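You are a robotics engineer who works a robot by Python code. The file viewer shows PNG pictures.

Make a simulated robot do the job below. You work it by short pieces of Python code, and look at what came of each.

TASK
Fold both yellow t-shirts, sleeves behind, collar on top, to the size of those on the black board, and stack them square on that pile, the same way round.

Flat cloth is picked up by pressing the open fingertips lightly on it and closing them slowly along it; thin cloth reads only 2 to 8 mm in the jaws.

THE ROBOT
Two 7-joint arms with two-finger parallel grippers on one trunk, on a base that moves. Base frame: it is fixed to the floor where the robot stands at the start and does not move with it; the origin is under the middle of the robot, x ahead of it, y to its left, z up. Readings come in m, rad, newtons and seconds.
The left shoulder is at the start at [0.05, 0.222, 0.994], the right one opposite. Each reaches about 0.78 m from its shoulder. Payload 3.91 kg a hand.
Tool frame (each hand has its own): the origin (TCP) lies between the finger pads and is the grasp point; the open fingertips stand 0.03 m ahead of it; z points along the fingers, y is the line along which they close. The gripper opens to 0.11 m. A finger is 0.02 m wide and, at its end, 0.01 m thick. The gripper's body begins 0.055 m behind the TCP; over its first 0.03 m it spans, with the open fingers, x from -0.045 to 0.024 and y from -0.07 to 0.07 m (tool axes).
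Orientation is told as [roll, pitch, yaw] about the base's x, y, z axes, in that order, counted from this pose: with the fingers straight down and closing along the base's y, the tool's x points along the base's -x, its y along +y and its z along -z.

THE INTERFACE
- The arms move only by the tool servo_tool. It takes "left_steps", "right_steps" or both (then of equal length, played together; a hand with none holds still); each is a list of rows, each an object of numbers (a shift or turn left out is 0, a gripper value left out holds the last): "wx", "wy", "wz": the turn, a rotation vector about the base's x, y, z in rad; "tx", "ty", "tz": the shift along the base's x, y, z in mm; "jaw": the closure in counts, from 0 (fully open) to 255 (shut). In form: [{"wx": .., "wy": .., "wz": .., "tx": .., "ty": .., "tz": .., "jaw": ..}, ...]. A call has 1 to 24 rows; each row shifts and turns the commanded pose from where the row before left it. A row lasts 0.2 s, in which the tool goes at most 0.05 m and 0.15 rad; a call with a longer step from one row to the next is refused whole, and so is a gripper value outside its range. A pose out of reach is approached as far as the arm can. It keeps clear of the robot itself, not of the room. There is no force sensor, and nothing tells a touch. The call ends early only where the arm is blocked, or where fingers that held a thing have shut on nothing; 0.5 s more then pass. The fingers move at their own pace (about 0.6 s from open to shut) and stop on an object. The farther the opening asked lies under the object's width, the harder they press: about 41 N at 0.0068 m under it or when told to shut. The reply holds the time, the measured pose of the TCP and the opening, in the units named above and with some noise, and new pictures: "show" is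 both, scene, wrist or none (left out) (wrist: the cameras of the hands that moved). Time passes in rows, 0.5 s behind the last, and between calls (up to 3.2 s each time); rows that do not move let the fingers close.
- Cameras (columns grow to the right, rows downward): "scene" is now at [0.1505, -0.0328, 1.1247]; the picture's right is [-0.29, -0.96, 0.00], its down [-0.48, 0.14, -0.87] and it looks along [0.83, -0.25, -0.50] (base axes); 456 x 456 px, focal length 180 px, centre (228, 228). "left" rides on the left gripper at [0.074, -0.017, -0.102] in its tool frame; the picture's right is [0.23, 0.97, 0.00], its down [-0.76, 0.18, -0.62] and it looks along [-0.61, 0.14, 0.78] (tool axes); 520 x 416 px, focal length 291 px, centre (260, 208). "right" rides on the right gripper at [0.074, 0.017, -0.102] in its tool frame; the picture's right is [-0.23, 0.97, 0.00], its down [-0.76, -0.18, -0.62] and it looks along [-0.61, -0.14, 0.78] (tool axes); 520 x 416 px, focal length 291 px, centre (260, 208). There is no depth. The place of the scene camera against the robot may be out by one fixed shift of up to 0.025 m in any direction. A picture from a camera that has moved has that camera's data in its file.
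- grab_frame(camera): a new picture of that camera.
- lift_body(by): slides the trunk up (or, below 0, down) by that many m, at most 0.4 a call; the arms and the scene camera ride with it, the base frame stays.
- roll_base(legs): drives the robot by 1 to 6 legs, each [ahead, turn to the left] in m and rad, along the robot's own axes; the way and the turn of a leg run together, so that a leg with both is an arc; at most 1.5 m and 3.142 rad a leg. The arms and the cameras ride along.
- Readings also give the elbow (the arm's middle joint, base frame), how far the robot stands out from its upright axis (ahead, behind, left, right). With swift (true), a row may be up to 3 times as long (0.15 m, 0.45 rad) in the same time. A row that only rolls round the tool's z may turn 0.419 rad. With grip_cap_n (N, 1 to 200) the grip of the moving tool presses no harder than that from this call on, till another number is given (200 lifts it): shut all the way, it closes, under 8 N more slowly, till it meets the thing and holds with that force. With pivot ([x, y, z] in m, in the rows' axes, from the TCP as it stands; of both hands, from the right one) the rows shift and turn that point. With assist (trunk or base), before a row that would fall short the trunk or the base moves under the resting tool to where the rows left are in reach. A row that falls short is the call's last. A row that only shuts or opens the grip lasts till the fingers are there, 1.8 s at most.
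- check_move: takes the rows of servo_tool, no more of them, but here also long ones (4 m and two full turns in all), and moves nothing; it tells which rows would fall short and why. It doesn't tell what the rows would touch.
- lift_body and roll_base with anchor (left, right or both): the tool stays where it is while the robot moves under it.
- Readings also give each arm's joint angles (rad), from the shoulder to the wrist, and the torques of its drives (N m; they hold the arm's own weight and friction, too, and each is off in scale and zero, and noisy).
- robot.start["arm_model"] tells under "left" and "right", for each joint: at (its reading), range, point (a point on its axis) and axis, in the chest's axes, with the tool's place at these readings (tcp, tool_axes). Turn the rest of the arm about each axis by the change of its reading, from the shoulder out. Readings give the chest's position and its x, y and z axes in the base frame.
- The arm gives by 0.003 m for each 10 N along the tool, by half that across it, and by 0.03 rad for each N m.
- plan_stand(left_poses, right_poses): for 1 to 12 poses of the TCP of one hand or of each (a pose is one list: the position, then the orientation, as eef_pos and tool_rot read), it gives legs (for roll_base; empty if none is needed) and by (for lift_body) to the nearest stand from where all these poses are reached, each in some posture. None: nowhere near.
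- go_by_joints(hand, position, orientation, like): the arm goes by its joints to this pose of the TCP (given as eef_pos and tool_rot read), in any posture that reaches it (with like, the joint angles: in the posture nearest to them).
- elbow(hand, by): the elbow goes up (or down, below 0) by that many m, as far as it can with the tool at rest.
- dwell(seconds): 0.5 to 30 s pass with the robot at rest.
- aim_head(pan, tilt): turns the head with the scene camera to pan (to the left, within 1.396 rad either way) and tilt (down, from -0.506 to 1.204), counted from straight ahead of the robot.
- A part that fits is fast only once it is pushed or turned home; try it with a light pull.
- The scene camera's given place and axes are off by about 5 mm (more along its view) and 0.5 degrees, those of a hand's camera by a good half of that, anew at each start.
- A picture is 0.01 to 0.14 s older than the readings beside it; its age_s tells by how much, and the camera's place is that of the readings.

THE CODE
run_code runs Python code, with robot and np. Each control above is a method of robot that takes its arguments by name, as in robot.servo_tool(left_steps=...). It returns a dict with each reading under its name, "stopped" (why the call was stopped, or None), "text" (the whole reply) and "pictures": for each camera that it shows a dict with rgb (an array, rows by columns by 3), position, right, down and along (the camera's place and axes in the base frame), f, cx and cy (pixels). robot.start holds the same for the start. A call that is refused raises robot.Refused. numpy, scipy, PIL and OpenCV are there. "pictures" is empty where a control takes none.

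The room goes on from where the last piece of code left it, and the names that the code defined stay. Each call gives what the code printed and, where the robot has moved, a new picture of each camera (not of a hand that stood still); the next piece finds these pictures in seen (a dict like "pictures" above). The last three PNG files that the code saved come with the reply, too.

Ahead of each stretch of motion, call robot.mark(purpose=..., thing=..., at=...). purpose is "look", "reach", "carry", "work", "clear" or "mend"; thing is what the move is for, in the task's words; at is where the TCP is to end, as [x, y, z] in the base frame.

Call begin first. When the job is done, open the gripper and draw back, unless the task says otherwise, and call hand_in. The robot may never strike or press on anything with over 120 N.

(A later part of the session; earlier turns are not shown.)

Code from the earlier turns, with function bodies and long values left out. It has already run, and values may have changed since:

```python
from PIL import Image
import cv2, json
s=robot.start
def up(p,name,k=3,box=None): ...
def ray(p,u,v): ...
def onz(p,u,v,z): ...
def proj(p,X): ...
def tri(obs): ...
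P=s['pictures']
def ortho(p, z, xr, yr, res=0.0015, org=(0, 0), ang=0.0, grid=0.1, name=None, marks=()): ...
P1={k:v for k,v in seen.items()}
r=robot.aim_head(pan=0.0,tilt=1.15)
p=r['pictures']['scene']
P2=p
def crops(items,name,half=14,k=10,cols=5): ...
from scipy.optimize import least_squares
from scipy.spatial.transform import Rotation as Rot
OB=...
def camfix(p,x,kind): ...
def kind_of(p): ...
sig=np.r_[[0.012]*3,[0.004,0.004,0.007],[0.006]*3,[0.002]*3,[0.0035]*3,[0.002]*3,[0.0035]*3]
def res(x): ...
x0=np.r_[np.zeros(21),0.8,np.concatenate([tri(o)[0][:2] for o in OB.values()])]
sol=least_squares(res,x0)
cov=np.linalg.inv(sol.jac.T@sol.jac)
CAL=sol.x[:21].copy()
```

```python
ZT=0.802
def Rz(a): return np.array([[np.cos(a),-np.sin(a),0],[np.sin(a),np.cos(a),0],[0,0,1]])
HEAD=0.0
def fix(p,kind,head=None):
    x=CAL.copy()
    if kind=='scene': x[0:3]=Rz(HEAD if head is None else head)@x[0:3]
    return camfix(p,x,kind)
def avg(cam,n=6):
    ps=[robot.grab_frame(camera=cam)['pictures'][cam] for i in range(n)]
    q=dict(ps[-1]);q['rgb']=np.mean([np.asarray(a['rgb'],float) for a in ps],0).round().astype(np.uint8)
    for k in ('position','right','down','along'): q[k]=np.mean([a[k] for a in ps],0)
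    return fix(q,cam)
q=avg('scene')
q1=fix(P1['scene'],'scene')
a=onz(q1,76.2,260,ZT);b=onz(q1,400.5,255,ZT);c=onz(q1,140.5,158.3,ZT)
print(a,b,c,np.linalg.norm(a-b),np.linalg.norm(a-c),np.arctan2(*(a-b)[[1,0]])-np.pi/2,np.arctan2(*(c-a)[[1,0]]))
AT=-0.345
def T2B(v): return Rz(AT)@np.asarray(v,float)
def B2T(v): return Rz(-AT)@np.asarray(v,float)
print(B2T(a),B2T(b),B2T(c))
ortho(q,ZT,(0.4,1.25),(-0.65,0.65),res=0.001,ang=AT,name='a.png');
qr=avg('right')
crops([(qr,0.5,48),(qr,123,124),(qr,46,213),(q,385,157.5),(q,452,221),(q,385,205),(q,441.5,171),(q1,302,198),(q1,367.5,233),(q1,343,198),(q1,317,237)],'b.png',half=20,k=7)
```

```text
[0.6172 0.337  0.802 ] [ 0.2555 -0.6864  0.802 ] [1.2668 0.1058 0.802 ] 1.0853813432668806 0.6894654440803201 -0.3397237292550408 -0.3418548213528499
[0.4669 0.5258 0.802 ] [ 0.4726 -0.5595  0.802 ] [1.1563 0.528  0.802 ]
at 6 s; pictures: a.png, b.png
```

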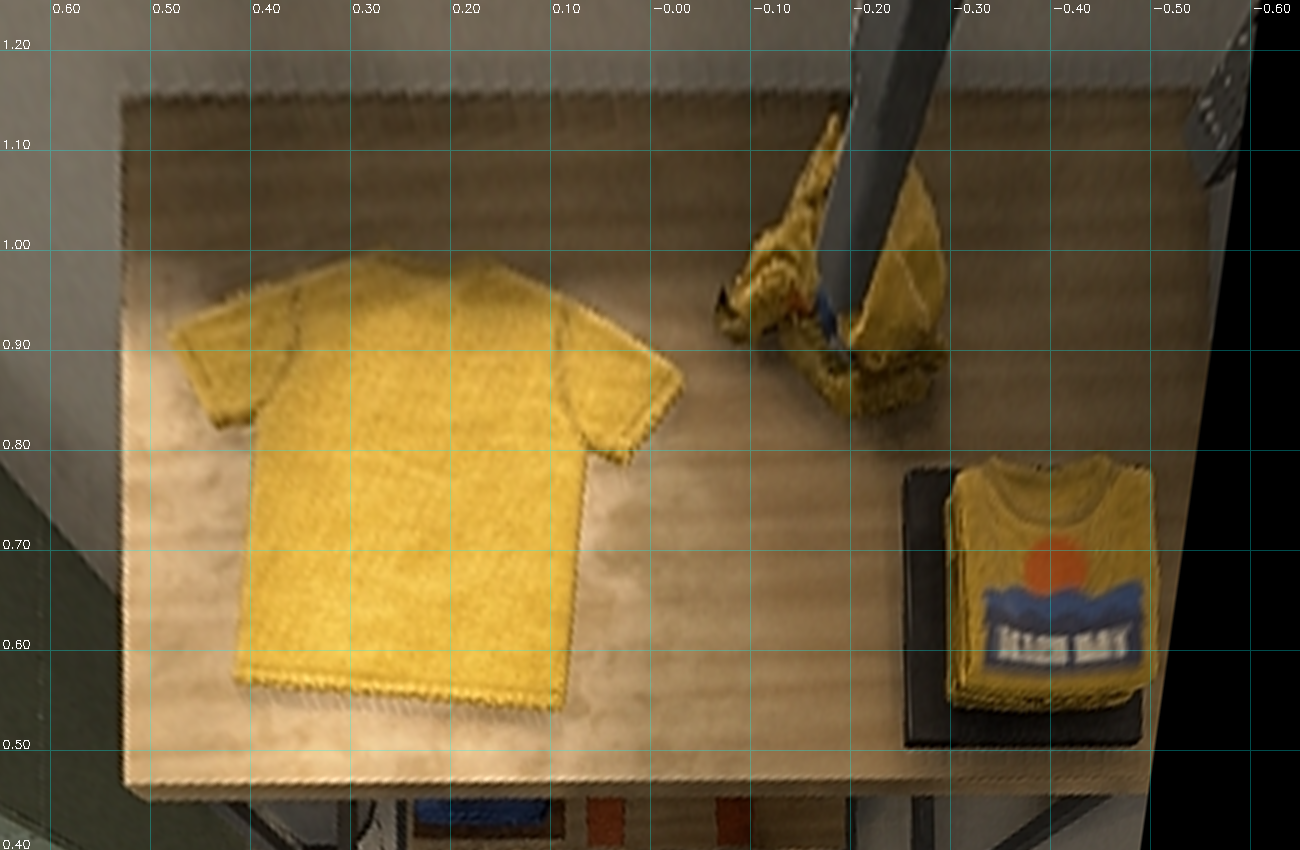

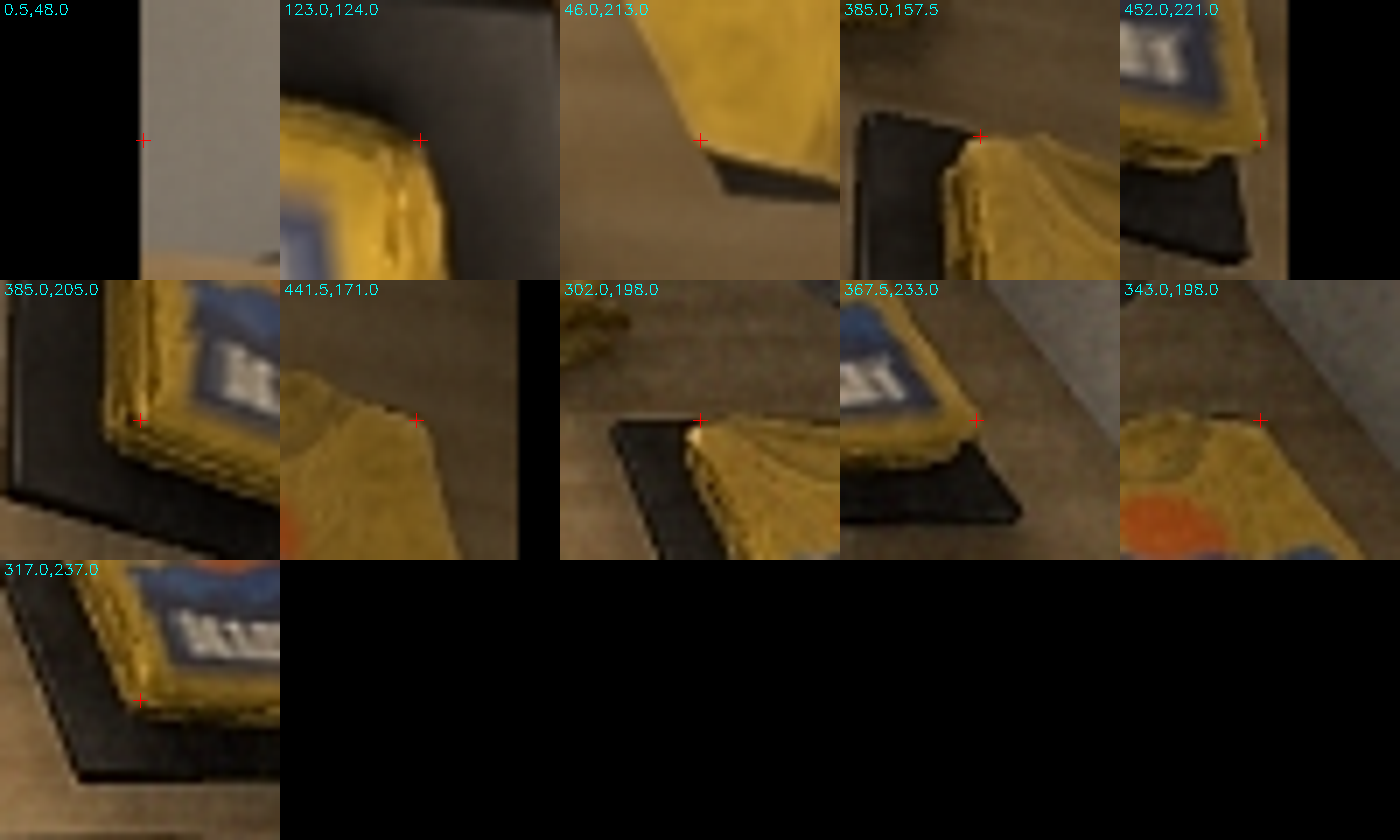

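```python
AT=-0.341
def suncent(p,box):
    im=np.asarray(p['rgb'],float);u0,v0,u1,v1=box;c=im[v0:v1,u0:u1]
    m=(c[...,1]/(c[...,0]+1)<0.58)&(c[...,0]>110)
    vv,uu=np.nonzero(m);return uu.mean()+u0+.5,vv.mean()+v0+.5,m.sum()
q0=fix(P['scene'],'scene')
o=[(q,)+suncent(q,(400,172,430,196))[:2],(q1,)+suncent(q1,(318,205,342,222))[:2],(qr,)+suncent(qr,(58,163,104,198))[:2]]
print([a[1:] for a in o]);X,e=tri(o);print(B2T(X),e)
print(B2T(tri([(qr,46.5,214),(q,442.5,171.5),(q1,343,199)])[0]))
print(B2T(tri([(qr,0.5,119),(q,452.5,221.5),(q1,368,233.5)])[0]))
a=ortho(q,0.842,(0.48,0.82),(-0.55,-0.21),res=0.0005,ang=AT,grid=0.05,name='a.png')
b=ortho(qr,0.842,(0.48,0.82),(-0.55,-0.21),res=0.0005,ang=AT,grid=0.05,name='b.png')
```

```text
[(np.float64(414.5670103092784), np.float64(184.5721649484536)), (np.float64(330.14814814814815), np.float64(213.42592592592592)), (np.float64(81.52369668246445), np.float64(179.59004739336493))]
[ 0.6317 -0.3668  0.8456] [np.float64(0.0003815032340084209), np.float64(0.0004580813568517176), np.float64(7.735830404795377e-05)]
[ 0.725  -0.4604  0.8394]
[ 0.5362 -0.4646  0.8389]
at 6 s; pictures: a.png, b.png
```

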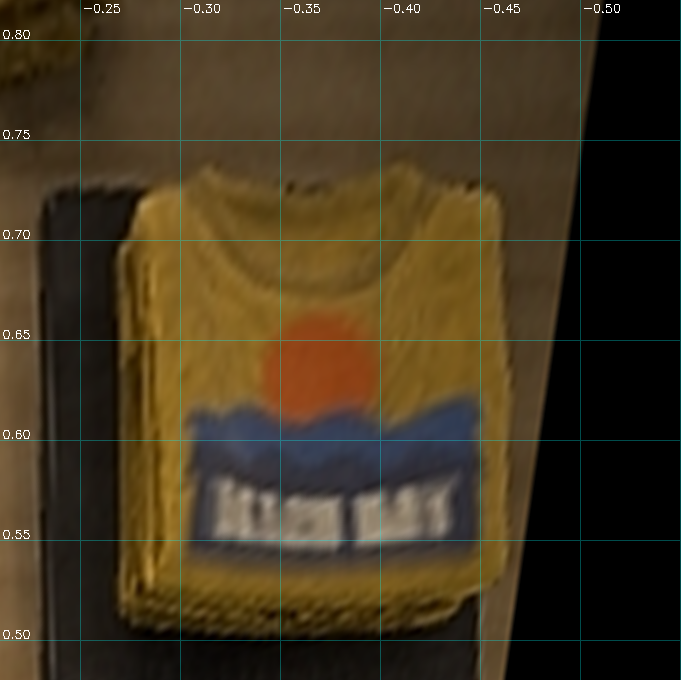

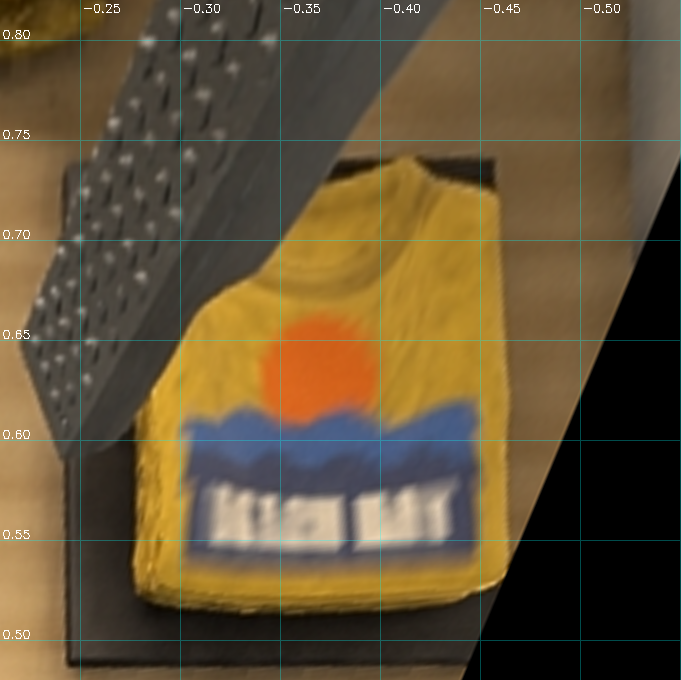

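```python
print(tri([(q1,257,382),(q,262,311.5)]), tri([(q1,278,412),(q,270,333)]), tri([(q1,190,420),(q,201,312)]))
for z in (0.3,0.5,0.7,0.8): print(z,onz(q1,320,445,z),onz(q1,348,455,z),onz(q,296,348,z))
AM=s['arm_model']
def fk(hand,qq,full=False):
    m=AM[hand];R=np.eye(3);t=np.zeros(3);pts=[];axs=[]
    for i in range(7):
        a=np.array(m['axis'][i]);a=a/np.linalg.norm(a);p0=np.array(m['point'][i])
        pts.append(R@p0+t);axs.append(R@a)
        Ri=Rot.from_rotvec(a*(qq[i]-m['at'][i])).as_matrix()
        t=R@(p0-Ri@p0)+t;R=R@Ri
    pos=R@np.array(m['tcp'])+t;Rt=R@np.array(m['tool_axes']).T
    return (pos,Rt,np.array(pts),np.array(axs)) if full else (pos,Rt)
R0=np.diag([-1.,1,-1])
def rpy2R(r): return Rot.from_euler('xyz',r).as_matrix()@R0
def R2rpy(R): return Rot.from_matrix(R@R0.T).as_euler('xyz')
def tryp(**k):
    try:
        r=robot.plan_stand(**k);print(r['text'])
    except robot.Refused as e: print('refused',e)
def pose(vT,tilt=0,yaw=0): return list(map(float,np.r_[T2B(vT),[0,-tilt,AT+yaw]]))
tryp(left_poses=[pose([0.97,0.31,0.832])],right_poses=[pose([0.96,0.14,0.832])])
tryp(left_poses=[pose([0.9,0.31,0.832])],right_poses=[pose([0.9,0.14,0.832])])
tryp(left_poses=[pose([0.85,0.31,0.832])],right_poses=[pose([0.85,0.14,0.832])])
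tryp(left_poses=[pose([1.1,0.31,0.832])],right_poses=[pose([1.1,0.14,0.832])])
up(P1['scene'],'a.png',6,(150,360,400,456))
up(P1['scene'],'b.png',7,(170,0,270,110))
```

```text
(array([ 0.1215, -0.1248,  0.4796]), [np.float64(0.003622724146359556), np.float64(0.003622724146359577)]) (array([ 0.0427, -0.1454,  0.5201]), [np.float64(0.0038263479850117812), np.float64(0.003826347985011767)]) (array([0.114 , 0.1387, 0.3597]), [np.float64(0.0010671053031294938), np.float64(0.001067105303129499)])
0.3 [-0.1171 -0.2822  0.3   ] [-0.1709 -0.3603  0.3   ] [-0.037  -0.3032  0.3   ]
0.5 [-0.0653 -0.2306  0.5   ] [-0.1085 -0.2933  0.5   ] [-0.0044 -0.2389  0.5   ]
0.7 [-0.0135 -0.179   0.7   ] [-0.0462 -0.2263  0.7   ] [ 0.0282 -0.1747  0.7   ]
0.8 [ 0.0123 -0.1532  0.8   ] [-0.015  -0.1928  0.8   ] [ 0.0445 -0.1425  0.8   ]
legs: None
by: None
legs: [[0.0, 0.197], [0.3824, 0.0], [0.0, -0.459]]
by: -0.2
legs: [[0.0, 0.197], [0.3824, 0.0], [0.0, -0.459]]
by: -0.2
legs: None
by: None
at 6 s; pictures: scene, a.png, b.png
```

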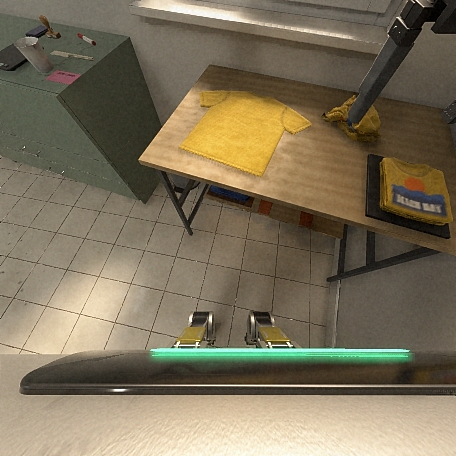

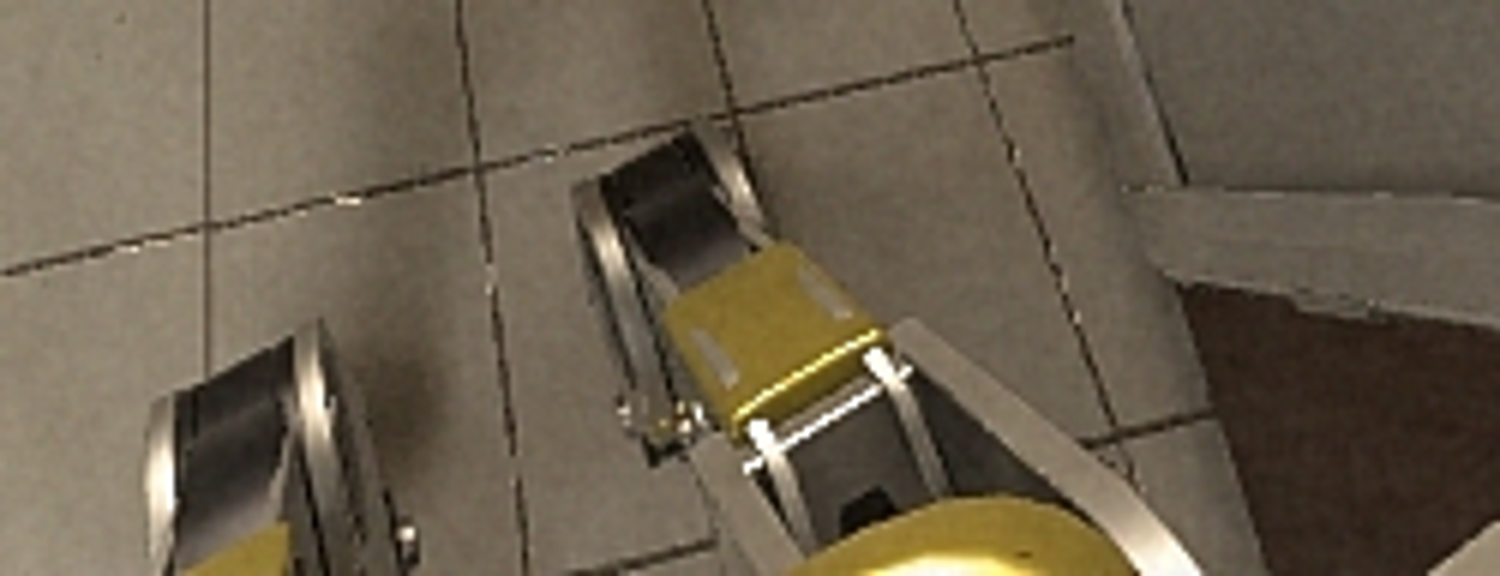

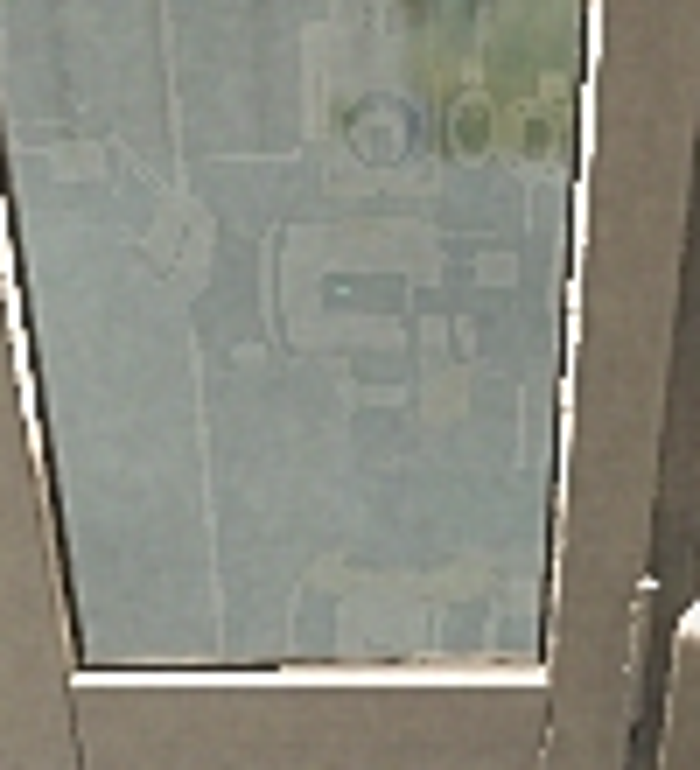

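```python
def upd(r):
    global ST,HEAD
    ST=r;HEAD=r['robot x, y, heading'][2]
    return r
def base_T():
    x,y,h=ST['robot x, y, heading'];return np.r_[B2T([x,y,0])[:2],h-AT]
upd(r)
b=base_T();tg=np.array([0.29,0.225]);hf=-0.04
d=tg-b[:2];ch=np.arctan2(d[1],d[0]);half=ch-hf
legs=[[0.0,float(ch+half-b[2])],[float(np.linalg.norm(d)*half/np.sin(half)),float(-2*half)]]
print(legs)
robot.mark(purpose='reach',thing='flat yellow t-shirt',at=[float(v) for v in T2B([0.79,0.42,1.246])])
r=upd(robot.roll_base(legs=legs));print(r['text']);print(base_T())
q=avg('scene')
ortho(q,ZT,(0.4,1.2),(-0.6,0.6),res=0.001,ang=AT,name='a.png');
```

```text
[[0.0, 1.022331585718384], [0.4019812694068814, -1.403331585718384]]
time_s: 12.5
left_eef_pos: [0.8852, 0.1421, 1.2465]
left_tool_rot: [0.0, 0.002, -0.361]
left_finger_gap: 0.11
left_joint angles: [2.248, 0.559, -1.993, 1.274, 2.117, -1.712, 0.632]
left_joint torques: [14.54, -1.16, 6.13, -2.03, 0.07, 0.06, -0.07]
left_elbow: [0.716, 0.37, 1.386]
right_eef_pos: [0.5978, -0.1939, 1.1688]
right_tool_rot: [0.002, 0.002, -0.361]
right_finger_gap: 0.11
right_joint angles: [2.066, 0.972, -1.665, 2.103, -1.169, 1.7, -1.997]
right_joint torques: [6.6, -3.56, 2.95, -1.78, 0.06, -0.1, 0.06]
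right_elbow: [0.384, -0.382, 1.314]
trunk travel left (down, up): [-0.47, 0.012]
robot x, y, heading: [0.3475, 0.121, -0.357]
stands out: [0.55, 0.29, 0.44, 0.52]
chest position: [0.345, 0.1205, 1.2281]
chest axes: [[0.9359, -0.3522, 0.0002], [0.3522, 0.9359, 0.0002], [-0.0002, -0.0001, 1.0]]
head pan, tilt: [0.0, 1.15]
cut short: leg 2
[ 0.287   0.2302 -0.016 ]
at 12 s; pictures: scene, right, left, a.png
```

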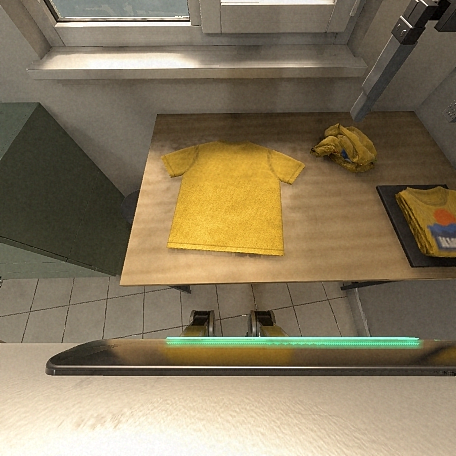

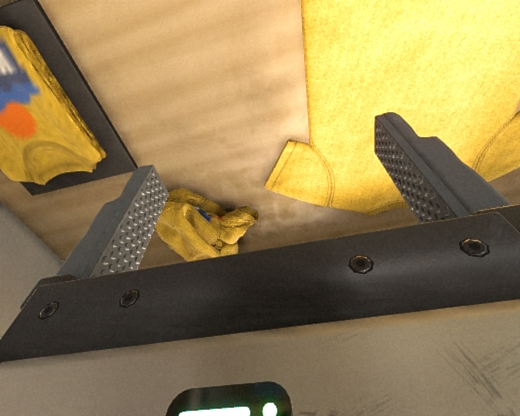

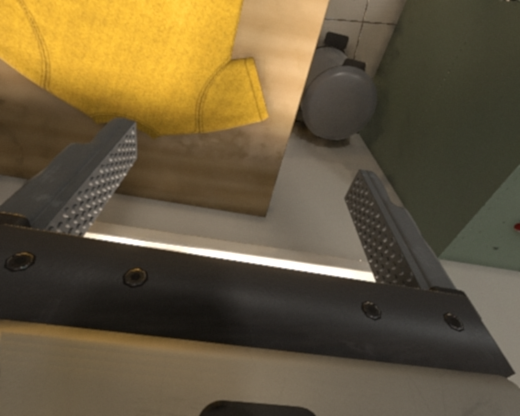

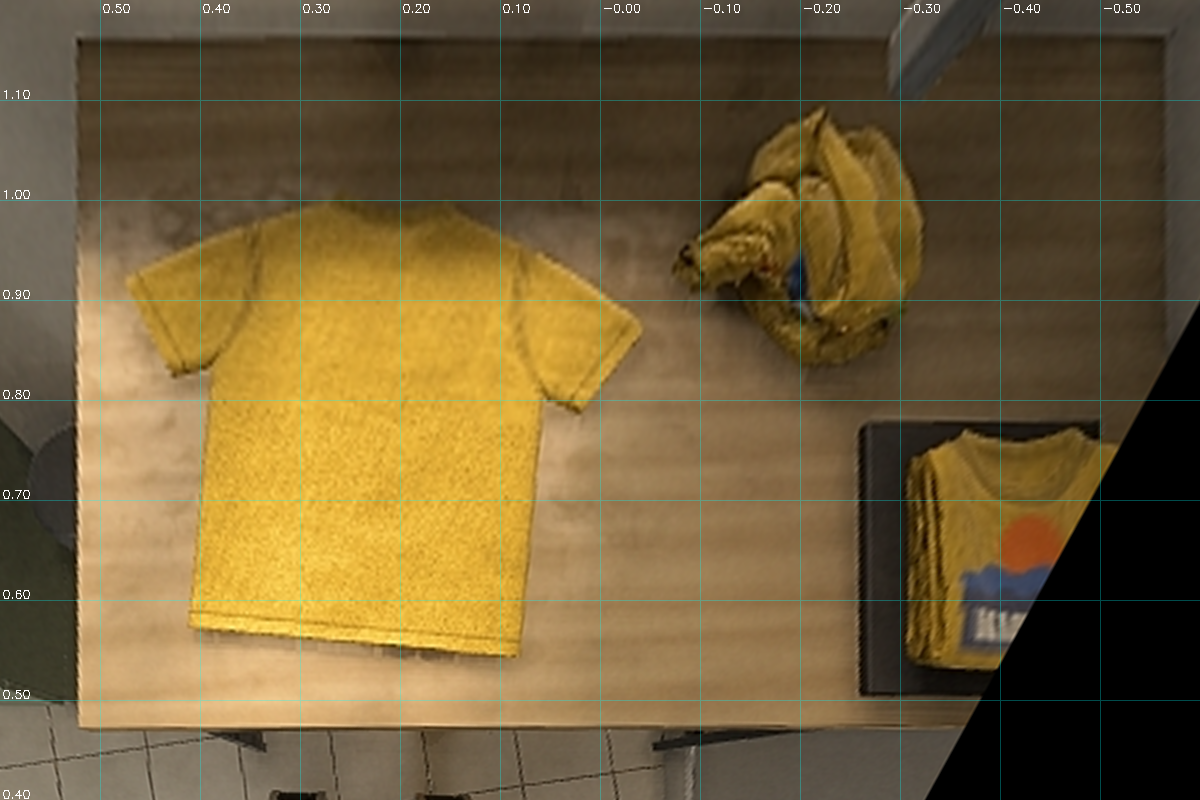

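```python
print(r['stopped'])
ql=avg('left');qr=avg('right')
ortho(ql,ZT+0.003,(0.5,1.2),(-0.1,0.6),res=0.001,ang=AT,name='a.png',grid=0.05);
ortho(qr,ZT+0.003,(0.5,1.2),(-0.55,0.45),res=0.001,ang=AT,name='b.png',grid=0.05);
up(qr,'c.png',8,(140,170,280,280))
```

```text
None
at 12 s; pictures: a.png, b.png, c.png
```

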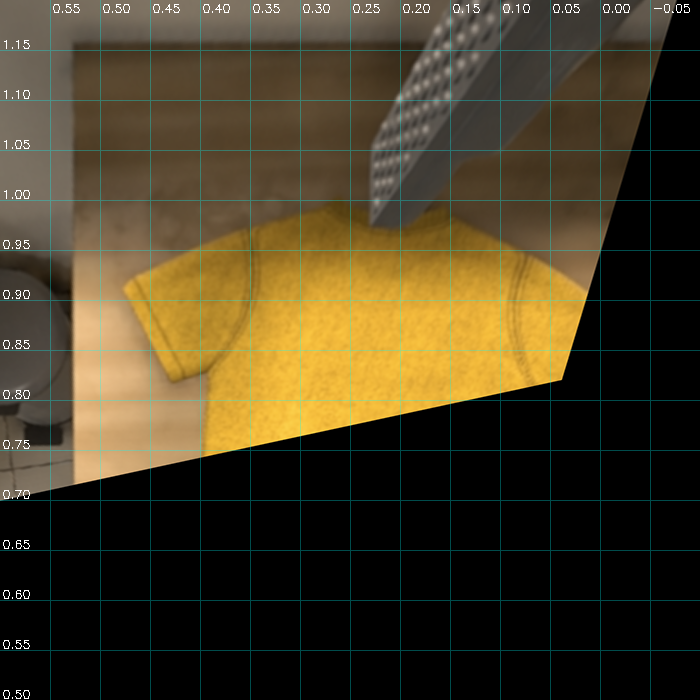

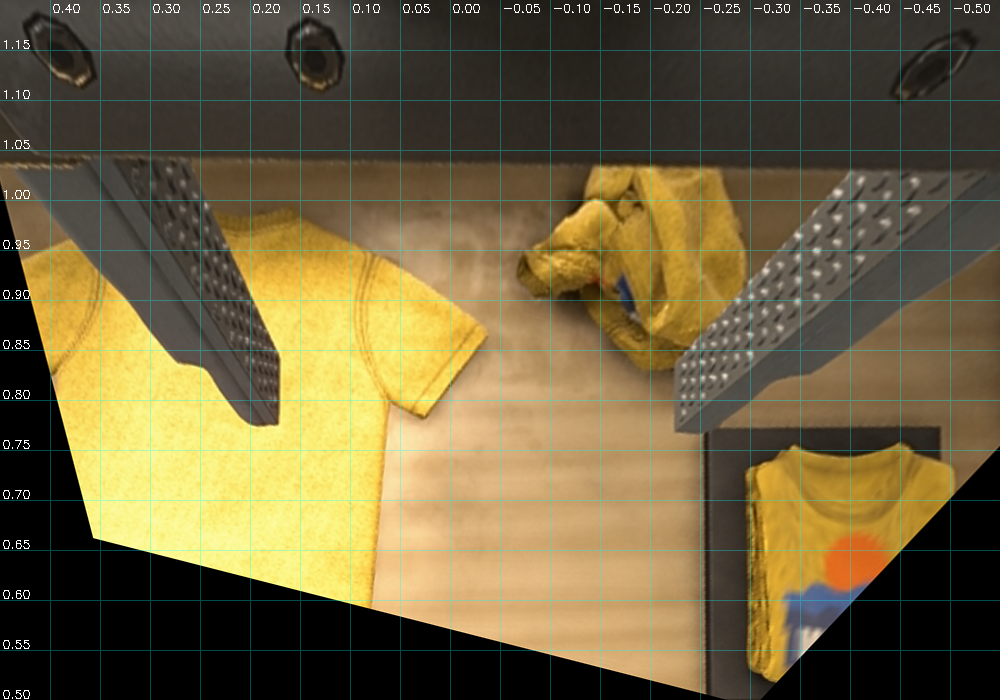

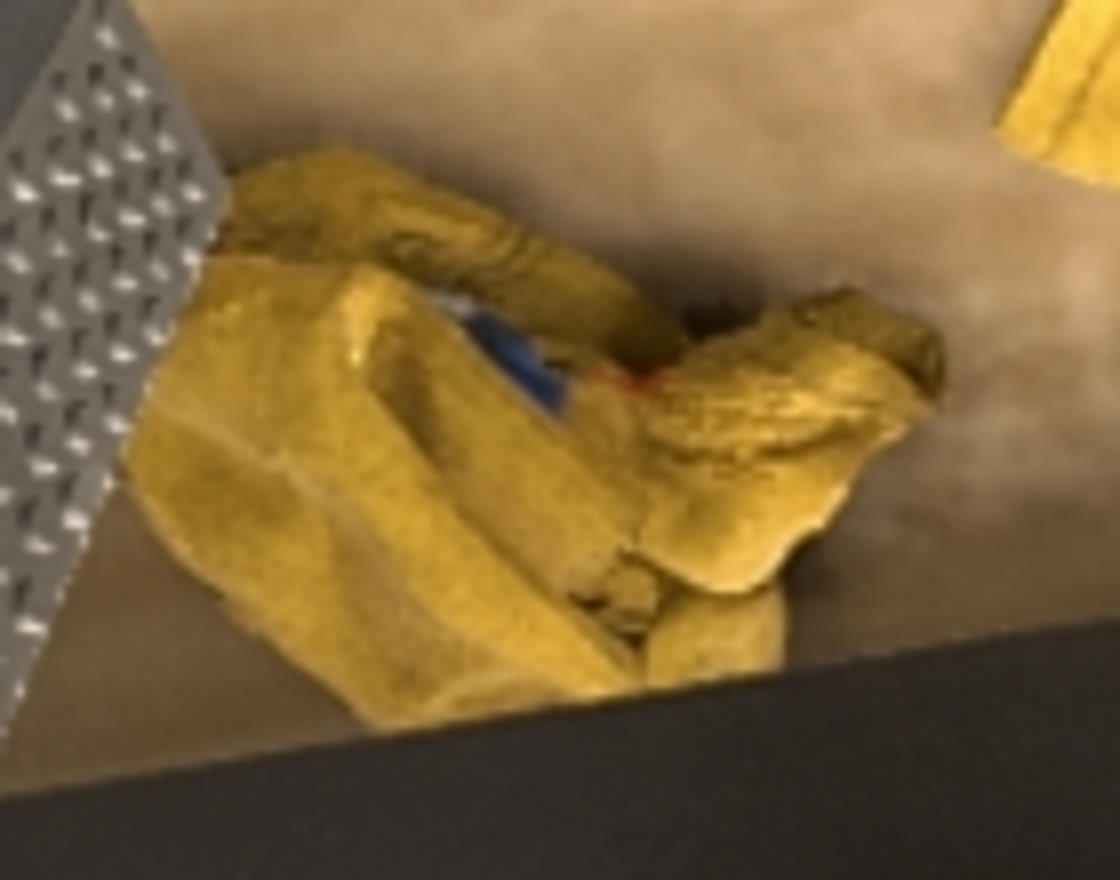

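```python
from scipy.interpolate import PchipInterpolator
from scipy.spatial.transform import Slerp
D=np.pi/180
def ori(yaw=0,tilt=0,lean=0):
    "T frame, degrees: yaw of the hand, tilt about the closing axis (fingers forward), lean (fingers to the hand's left)"
    return Rz(yaw*D)@Rot.from_euler('x',lean*D).as_matrix()@Rot.from_euler('y',-tilt*D).as_matrix()@R0
def meas(h,r=None):
    r=r or ST
    R=Rz(-AT)@rpy2R(r[h+'_tool_rot']);return B2T(r[h+'_eef_pos'])+0.03*R[:,2],R,r[h+'_finger_gap']
CMD={}
def sync(hs=('left','right'),gap=False):
    for h in hs:
        m=meas(h);CMD[h]=(m[0],m[1],m[2] if (gap or h not in CMD) else CMD[h][2])
sync()
def K(p=None,R=None,g=None): return (None if p is None else np.array(p,float),R,g)
def path(h,keys,ts,start=None,ease=True):
    "keys (tip, R, gap) reached at rows ts; smooth curve through them"
    ks=[start or CMD[h]]
    for k in keys: ks.append(tuple(ks[-1][i] if k[i] is None else k[i] for i in range(3)))
    t=np.r_[0,ts].astype(float);n=int(t[-1]);tt=np.arange(1,n+1.)
    def cur(Y):
        Y=np.array(Y,float)
        if not ease: return np.array([np.interp(tt,t,y) for y in Y.reshape(len(t),-1).T]).T.reshape((n,)+Y.shape[1:])
        from scipy.interpolate import CubicHermiteSpline
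        dv=PchipInterpolator(t,Y,axis=0).derivative()(t)
        dv[0]*=0.4;dv[-1]*=0.3
        return CubicHermiteSpline(t,Y,dv,axis=0)(tt)
    ps=cur([k[0] for k in ks])
    rs=Rot.from_matrix([k[1] for k in ks])
    ang=np.r_[0,np.cumsum((rs[1:]*rs[:-1].inv()).magnitude())]+np.arange(len(t))*1e-6
    Rs=Slerp(ang,rs)(np.clip(cur(ang),ang[0],ang[-1])).as_matrix()
    gs=np.interp(tt,t,[k[2] for k in ks])
    return [(ps[i],Rs[i],gs[i]) for i in range(n)]
def rows(h,pp,start=None):
    out=[];a=start or CMD[h]
    for b in pp:
        d=T2B((b[0]-0.03*b[1][:,2])-(a[0]-0.03*a[1][:,2]))*1000
        w=T2B(Rot.from_matrix(b[1]@a[1].T).as_rotvec())
        row=dict(tx=float(d[0]),ty=float(d[1]),tz=float(d[2]),wx=float(w[0]),wy=float(w[1]),wz=float(w[2]))
        if abs(b[2]-a[2])>1e-6: row['jaw']=float(np.clip(round(255*(1-b[2]/0.11)),0,255))
        out.append(row);a=b
    return out
def mk(L,R):
    n=max(len(L or []),len(R or []));k={}
    for h,pp in (('left',L),('right',R)):
        if pp: k[h+'_steps']=rows(h,list(pp)+[pp[-1]]*(n-len(pp)))
    return k
def steps(k): return {h:(round(max(np.linalg.norm([r['tx'],r['ty'],r['tz']]) for r in v),1),round(max(np.linalg.norm([r['wx'],r['wy'],r['wz']]) for r in v),3),len(v)) for h,v in k.items()}
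def chk(L=None,R=None):
    k=mk(L,R);print(steps(k))
    try: r=robot.check_move(**k);print(r['text'])
    except robot.Refused as e: print('refused',e)
def rep(hs=('left','right')):
    for h in hs:
        m=meas(h);print(h,'tip',m[0],'err mm',np.round((m[0]-CMD[h][0])*1000,1),'rot err',round(Rot.from_matrix(m[1]@CMD[h][1].T).magnitude(),3),'gap',m[2],'q',ST[h+'_joint angles'],'tq',ST[h+'_joint torques'],'elbow',np.round(B2T(ST[h+'_elbow']),3))
def go(L=None,R=None,quiet=False,**kw):
    k=mk(L,R);r=upd(robot.servo_tool(**k,**kw))
    if L: CMD['left']=L[-1]
    if R: CMD['right']=R[-1]
    if r['stopped']: print('STOPPED',r['text'])
    else:
        ex=[l for l in r['text'].split('\n') if l.split(':')[0] not in s]
        if ex: print(ex)
    if not quiet: print('t',r['time_s'],'chest',r['chest position']);rep([h for h,x in (('left',L),('right',R)) if x])
    return r
def mark(purpose,thing,tip): robot.mark(purpose=purpose,thing=thing,at=[float(v) for v in T2B(np.array(tip)+[0,0,0.03])])
SO=np.array([0.5565,0.250]);SA=-0.083
def S(u,v,z=0): return np.r_[SO+Rz(SA)[:2,:2]@[u,v],ZT+z]
sy=SA/D
L=path('left',[K(S(0.31,0.21,0.14),ori(sy,20),0.06),K(S(0.322,0.217,0.04),ori(sy,20),0.04)],[11,16])
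R=path('right',[K(S(0.03,0.09,0.13),ori(sy,0),0.06),K(S(0.024,0.144,0.04),ori(sy,0),0.033)],[11,16])
chk(L,R)
```

```text
{'left_steps': (np.float64(31.4), np.float64(0.044), 16), 'right_steps': (np.float64(41.9), np.float64(0.008), 16)}
every row is in reach
at 12 s; pictures: scene
```

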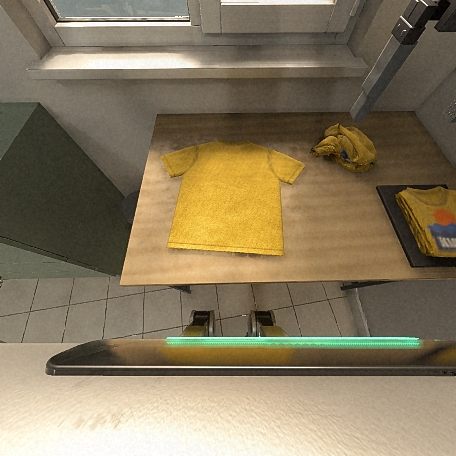

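```python
Lk=[L[5],L[10],L[-1],(S(0.322,0.2,0.0),ori(sy,20),0),(S(0.322,0.1,0.1),ori(sy,25),0),(S(0.322,-0.02,0.015),ori(sy,28),0)]
Rk=[R[5],R[10],R[-1],(S(0.024,0.13,0.0),ori(sy,0),0),(S(0.024,0.09,0.04),ori(sy,0,15),0),(S(0.024,0.05,0.015),ori(sy,0,35),0)]
chk(Lk,Rk)
mark('reach','left sleeve and hem corner of the flat t-shirt',L[-1][0])
go(L,R)
ql=avg('left',3);qr=avg('right',3)
ortho(ql,ZT+0.004,(0.78,1.0),(0.3,0.55),res=0.0004,ang=AT,name='a.png',grid=0.02,marks=[meas('left')[0]]);
ortho(qr,ZT+0.004,(0.5,0.72),(0.27,0.52),res=0.0004,ang=AT,name='b.png',grid=0.02,marks=[meas('right')[0]]);
```

```text
{'left_steps': (np.float64(147.5), np.float64(0.23), 6), 'right_steps': (np.float64(207.0), np.float64(0.349), 6)}
every row is in reach
["left joints allow a turn about the tool's z of: [3.665, -2.269]", "right joints allow a turn about the tool's z of: [4.712, -1.571]"]
t 16.2 chest [0.3452, 0.1206, 1.2296]
left tip [0.8958 0.4394 0.8418] err mm [ 0.4 -0.2 -0.2] rot err 0.002 gap 0.0398 q [1.504, 0.492, -2.147, 1.141, 1.522, -0.714, 0.717] tq [16.57, -0.14, 6.14, -1.09, 0.0, 0.34, -0.14] elbow [0.611 0.571 1.201]
right tip [0.5929 0.3916 0.8421] err mm [0.6 0.1 0.1] rot err 0.003 gap 0.0328 q [1.354, -0.353, -1.958, 1.269, -1.677, 1.215, -1.396] tq [7.3, -2.71, 3.26, 0.94, 0.02, -0.25, 0.15] elbow [0.598 0.121 1.164]
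at 16 s; pictures: scene, right, left, a.png, b.png
```

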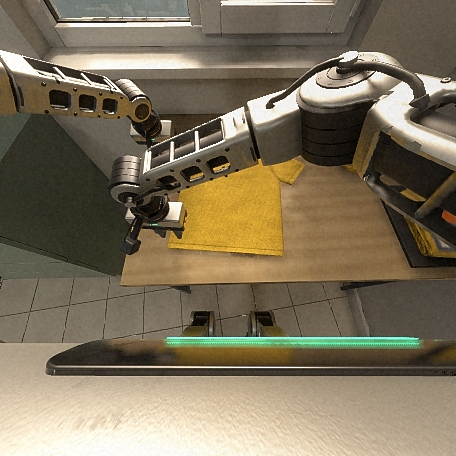

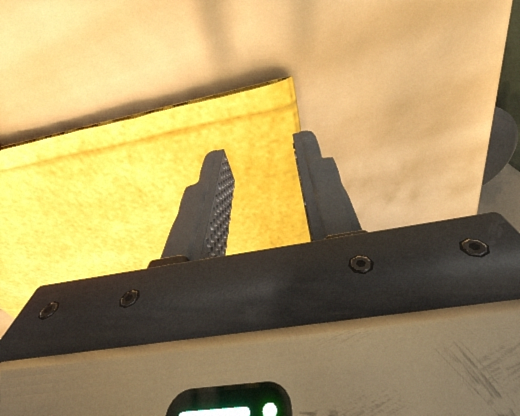

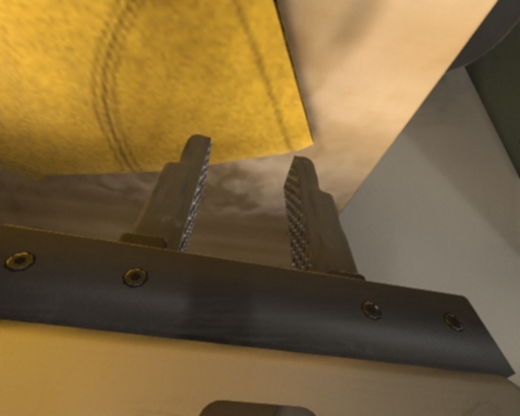

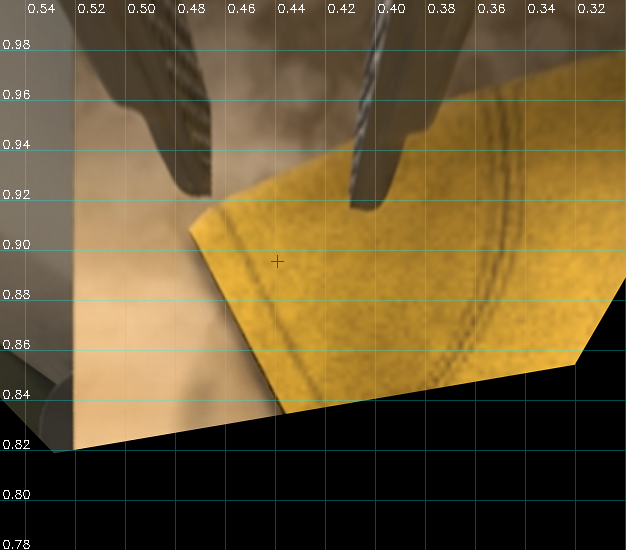

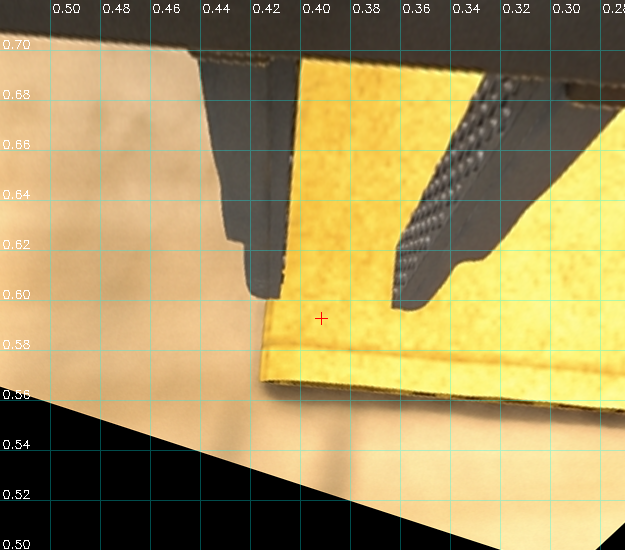

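```python
def jac(h,r=None):
    r=r or ST
    pos,Rt,pts,axs=fk(h,r[h+'_joint angles'],True)
    return np.cross(axs,pos+0.03*Rt[:,2]-pts).T
def dforce(h,r0,r1=None):
    r1=r1 or ST
    J=jac(h,r1);dt=np.array(r1[h+'_joint torques'])-np.array(r0[h+'_joint torques'])
    return round(float(-(J[2]@dt)/(J[2]@J[2])),1)
mark('reach','left sleeve and hem corner of the flat t-shirt',S(0.322,0.217,0.004))
r0=go(path('left',[K(S(0.322,0.217,0.0095))],[3]),path('right',[K(S(0.022,0.144,0.006))],[3]))
r1=go(path('left',[K(S(0.322,0.217,0.0045))],[2]),path('right',[K(S(0.022,0.144,0.001))],[2]))
print(dforce('left',r0),dforce('right',r0))
```

```text
["left joints allow a turn about the tool's z of: [3.665, -2.269]", "right joints allow a turn about the tool's z of: [4.887, -1.571]"]
t 17.2 chest [0.3455, 0.1205, 1.2277]
left tip [0.8959 0.4392 0.8114] err mm [ 0.5 -0.4 -0.1] rot err 0.003 gap 0.0398 q [1.433, 0.459, -2.142, 1.063, 1.518, -0.672, 0.698] tq [16.06, -0.16, 5.57, -0.42, -0.13, 0.34, -0.06] elbow [0.612 0.562 1.179]
right tip [0.5912 0.3912 0.8081] err mm [ 0.8 -0.5  0.1] rot err 0.003 gap 0.0328 q [1.248, -0.358, -1.969, 1.199, -1.765, 1.208, -1.422] tq [7.34, -4.53, 3.0, 1.4, 0.17, -0.15, 0.11] elbow [0.589 0.122 1.134]
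["left joints allow a turn about the tool's z of: [3.665, -2.269]", "right joints allow a turn about the tool's z of: [4.887, -1.571]"]
t 18.0 chest [0.3454, 0.1206, 1.2277]
left tip [0.8958 0.4392 0.8067] err mm [ 0.4 -0.4  0.2] rot err 0.003 gap 0.0398 q [1.421, 0.454, -2.14, 1.049, 1.517, -0.667, 0.695] tq [16.74, 0.34, 5.45, -0.44, -0.07, 0.25, -0.09] elbow [0.612 0.56  1.176]
right tip [0.591  0.3918 0.8032] err mm [0.6 0.1 0.2] rot err 0.003 gap 0.0328 q [1.236, -0.361, -1.976, 1.185, -1.768, 1.199, -1.428] tq [6.91, -4.65, 3.12, 0.66, 0.06, -0.26, 0.02] elbow [0.587 0.124 1.131]
-0.9 0.7
at 18 s; pictures: scene, right, left
```

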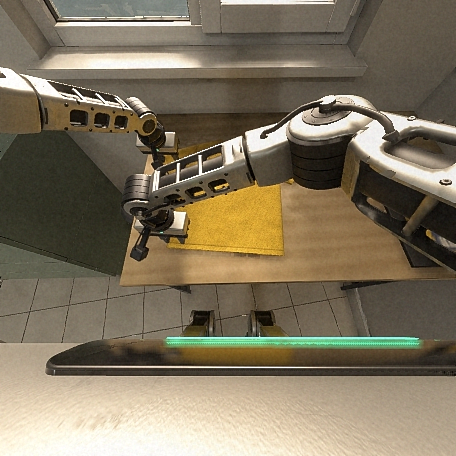

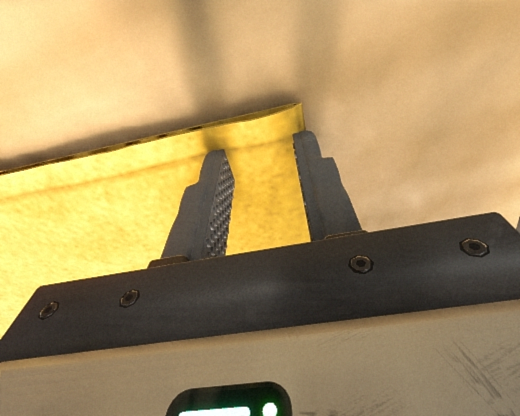

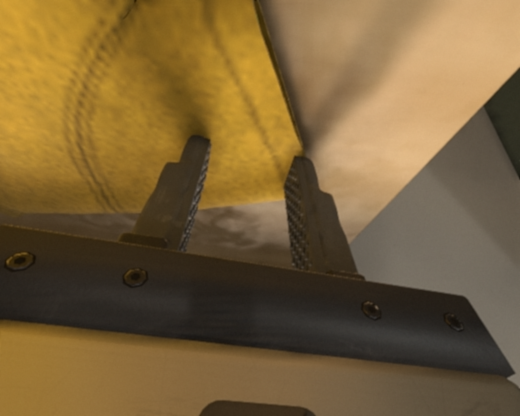

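```python
r2=go(path('left',[K(S(0.322,0.217,0.0025))],[1]),path('right',[K(S(0.022,0.144,-0.001))],[1]))
print(dforce('left',r0),dforce('right',r0))
```

```text
["left joints allow a turn about the tool's z of: [3.665, -2.269]", "right joints allow a turn about the tool's z of: [4.712, -1.571]"]
t 18.4 chest [0.345, 0.1205, 1.2278]
left tip [0.8957 0.4393 0.8057] err mm [ 0.4 -0.2  1.2] rot err 0.004 gap 0.0398 q [1.417, 0.452, -2.138, 1.044, 1.517, -0.665, 0.693] tq [14.98, -0.17, 5.36, -0.54, -0.1, 0.3, -0.07] elbow [0.612 0.56  1.175]
right tip [0.591  0.3918 0.802 ] err mm [0.6 0.1 1. ] rot err 0.003 gap 0.033 q [1.234, -0.363, -1.979, 1.18, -1.77, 1.197, -1.429] tq [6.65, -4.87, 2.78, 0.89, 0.11, -0.28, 0.0] elbow [0.587 0.125 1.13 ]
1.7 1.4
at 18 s; pictures: scene
```

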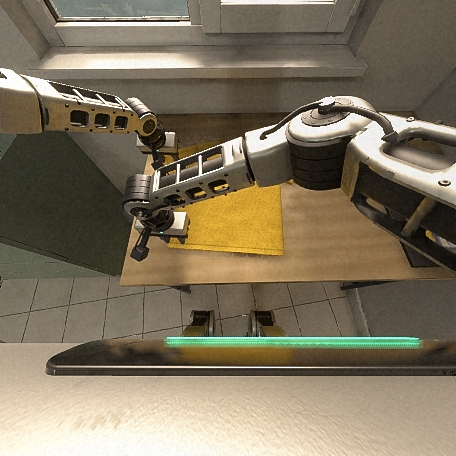

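```python
mark('reach','left sleeve and hem corner of the flat t-shirt',S(0.322,0.2,0.003))
L=path('left',[K(S(0.322,0.204,0.0025),g=0.014),K(S(0.322,0.2,0.0025),g=0),K()],[5,6,8],ease=False)
R=path('right',[K(S(0.022,0.1345,-0.001),g=0.014),K(S(0.022,0.130,-0.001),g=0),K()],[5,6,8],ease=False)
r=go(L,R)
ql=avg('left',3);qr=avg('right',3)
up(ql,'a.png',4,(130,40,390,260));up(qr,'b.png',4,(130,40,390,260))
```

```text
["left joints allow a turn about the tool's z of: [3.665, -2.269]", "right joints allow a turn about the tool's z of: [4.712, -1.571]"]
t 20.0 chest [0.3451, 0.1207, 1.2277]
left tip [0.8941 0.4224 0.8059] err mm [ 0.1 -0.2  1.4] rot err 0.009 gap 0.0039 q [1.421, 0.422, -2.142, 1.058, 1.482, -0.672, 0.747] tq [14.94, -0.11, 5.2, -0.31, 0.09, 0.22, -0.12] elbow [0.615 0.551 1.175]
right tip [0.5893 0.3788 0.8021] err mm [0.1 1.1 1.1] rot err 0.005 gap 0.005 q [1.25, -0.316, -1.984, 1.257, -1.784, 1.187, -1.398] tq [7.1, -3.19, 2.42, 1.12, 0.11, 0.18, 0.02] elbow [0.593 0.111 1.132]
at 20 s; pictures: scene, right, left, a.png, b.png
```

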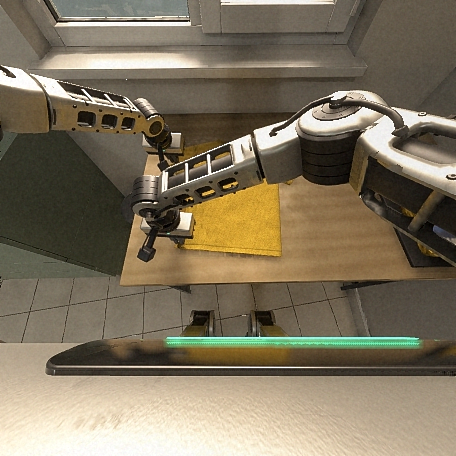

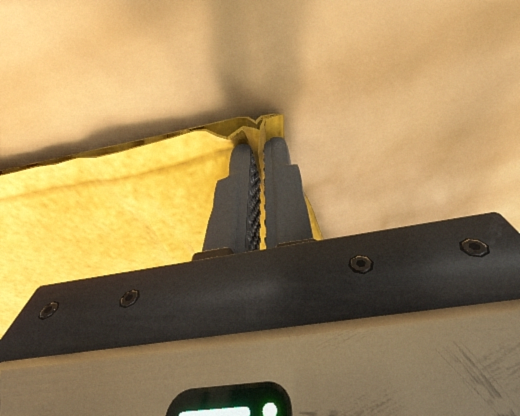

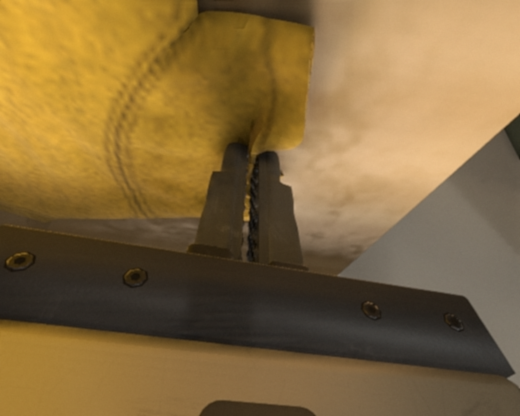

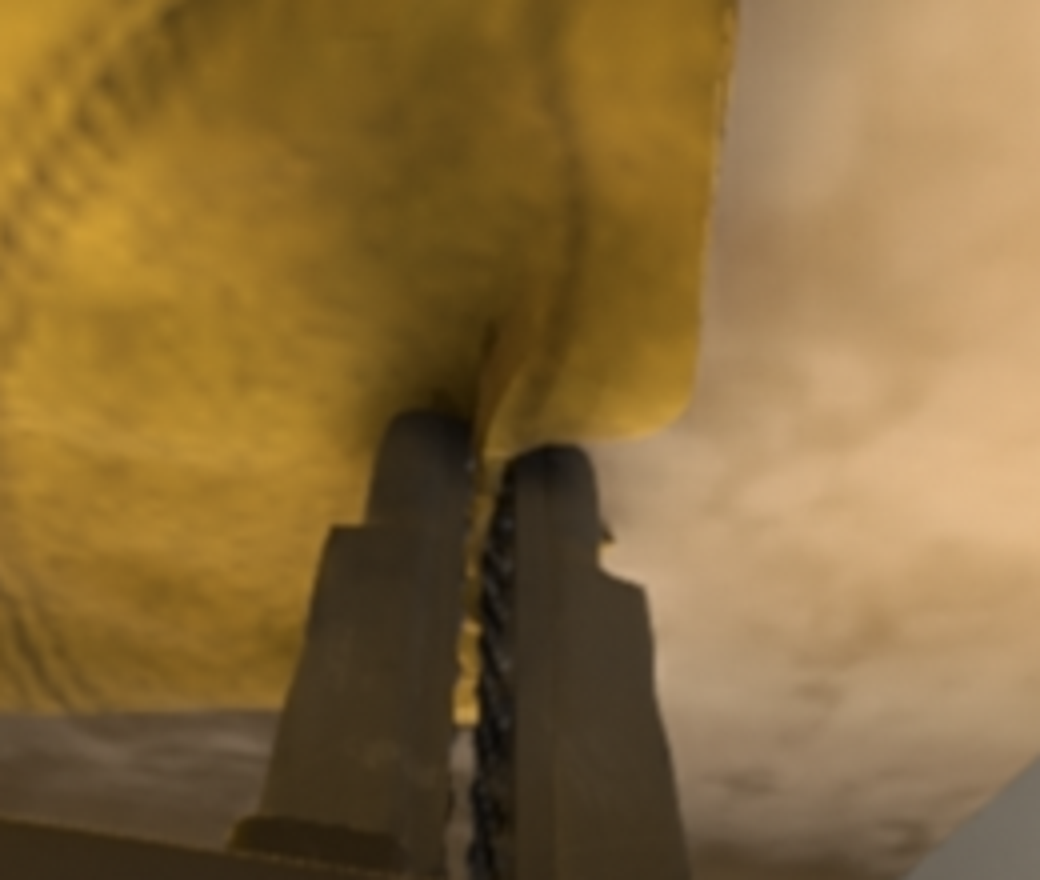

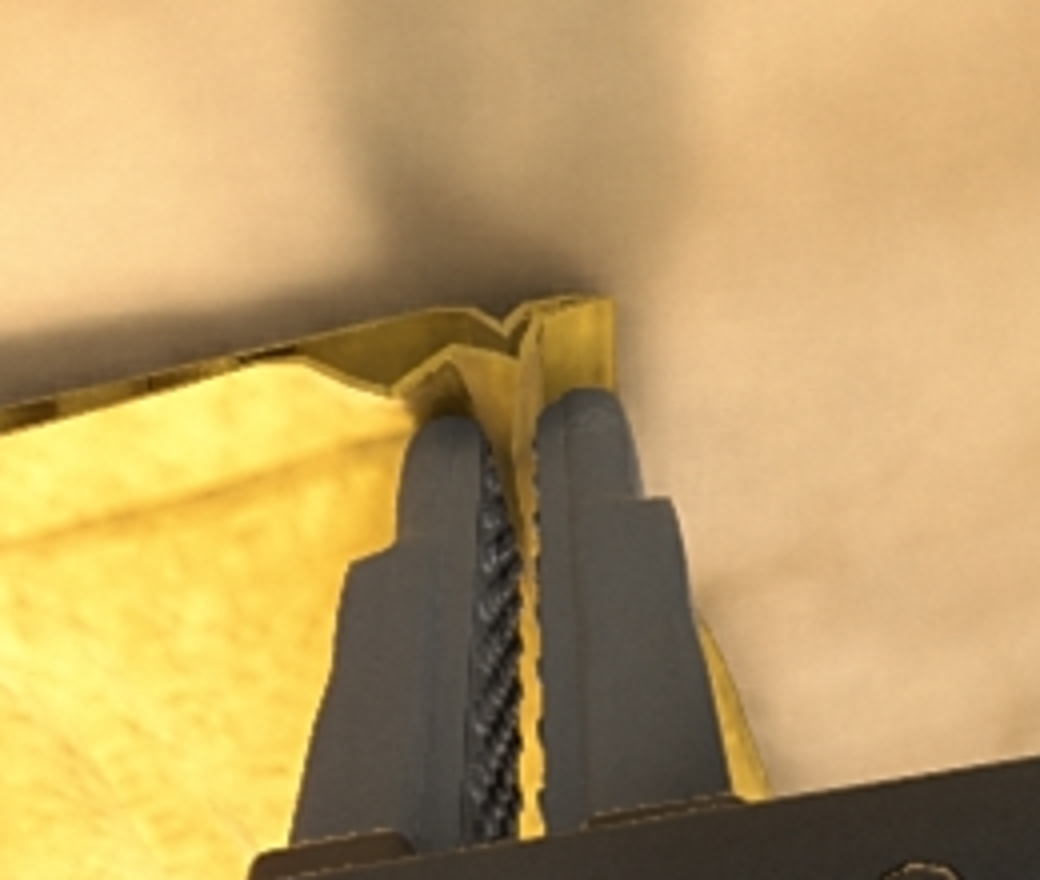

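```python
def Sm(pts): return [S(*p) for p in pts]
outline=[(0,.1645),(0,-.1645),(.257,-.165),(.245,-.201),(.333,-.257),(.405,-.136),(.44,-.055),(.44,.055),(.405,.136),(.333,.257),(.245,.201),(.257,.165)]
q=avg('scene')
ortho(q,ZT+0.003,(0.45,1.1),(-0.1,0.55),res=0.0007,ang=AT,name='a.png',grid=0.05,marks=Sm(outline));
ortho(qr,ZT+0.003,(0.5,0.72),(0.2,0.52),res=0.0004,ang=AT,name='b.png',grid=0.02,marks=Sm(outline));
ortho(ql,ZT+0.003,(0.78,1.0),(0.25,0.55),res=0.0004,ang=AT,name='c.png',grid=0.02,marks=Sm(outline));
```

```text
at 20 s; pictures: a.png, b.png, c.png
```

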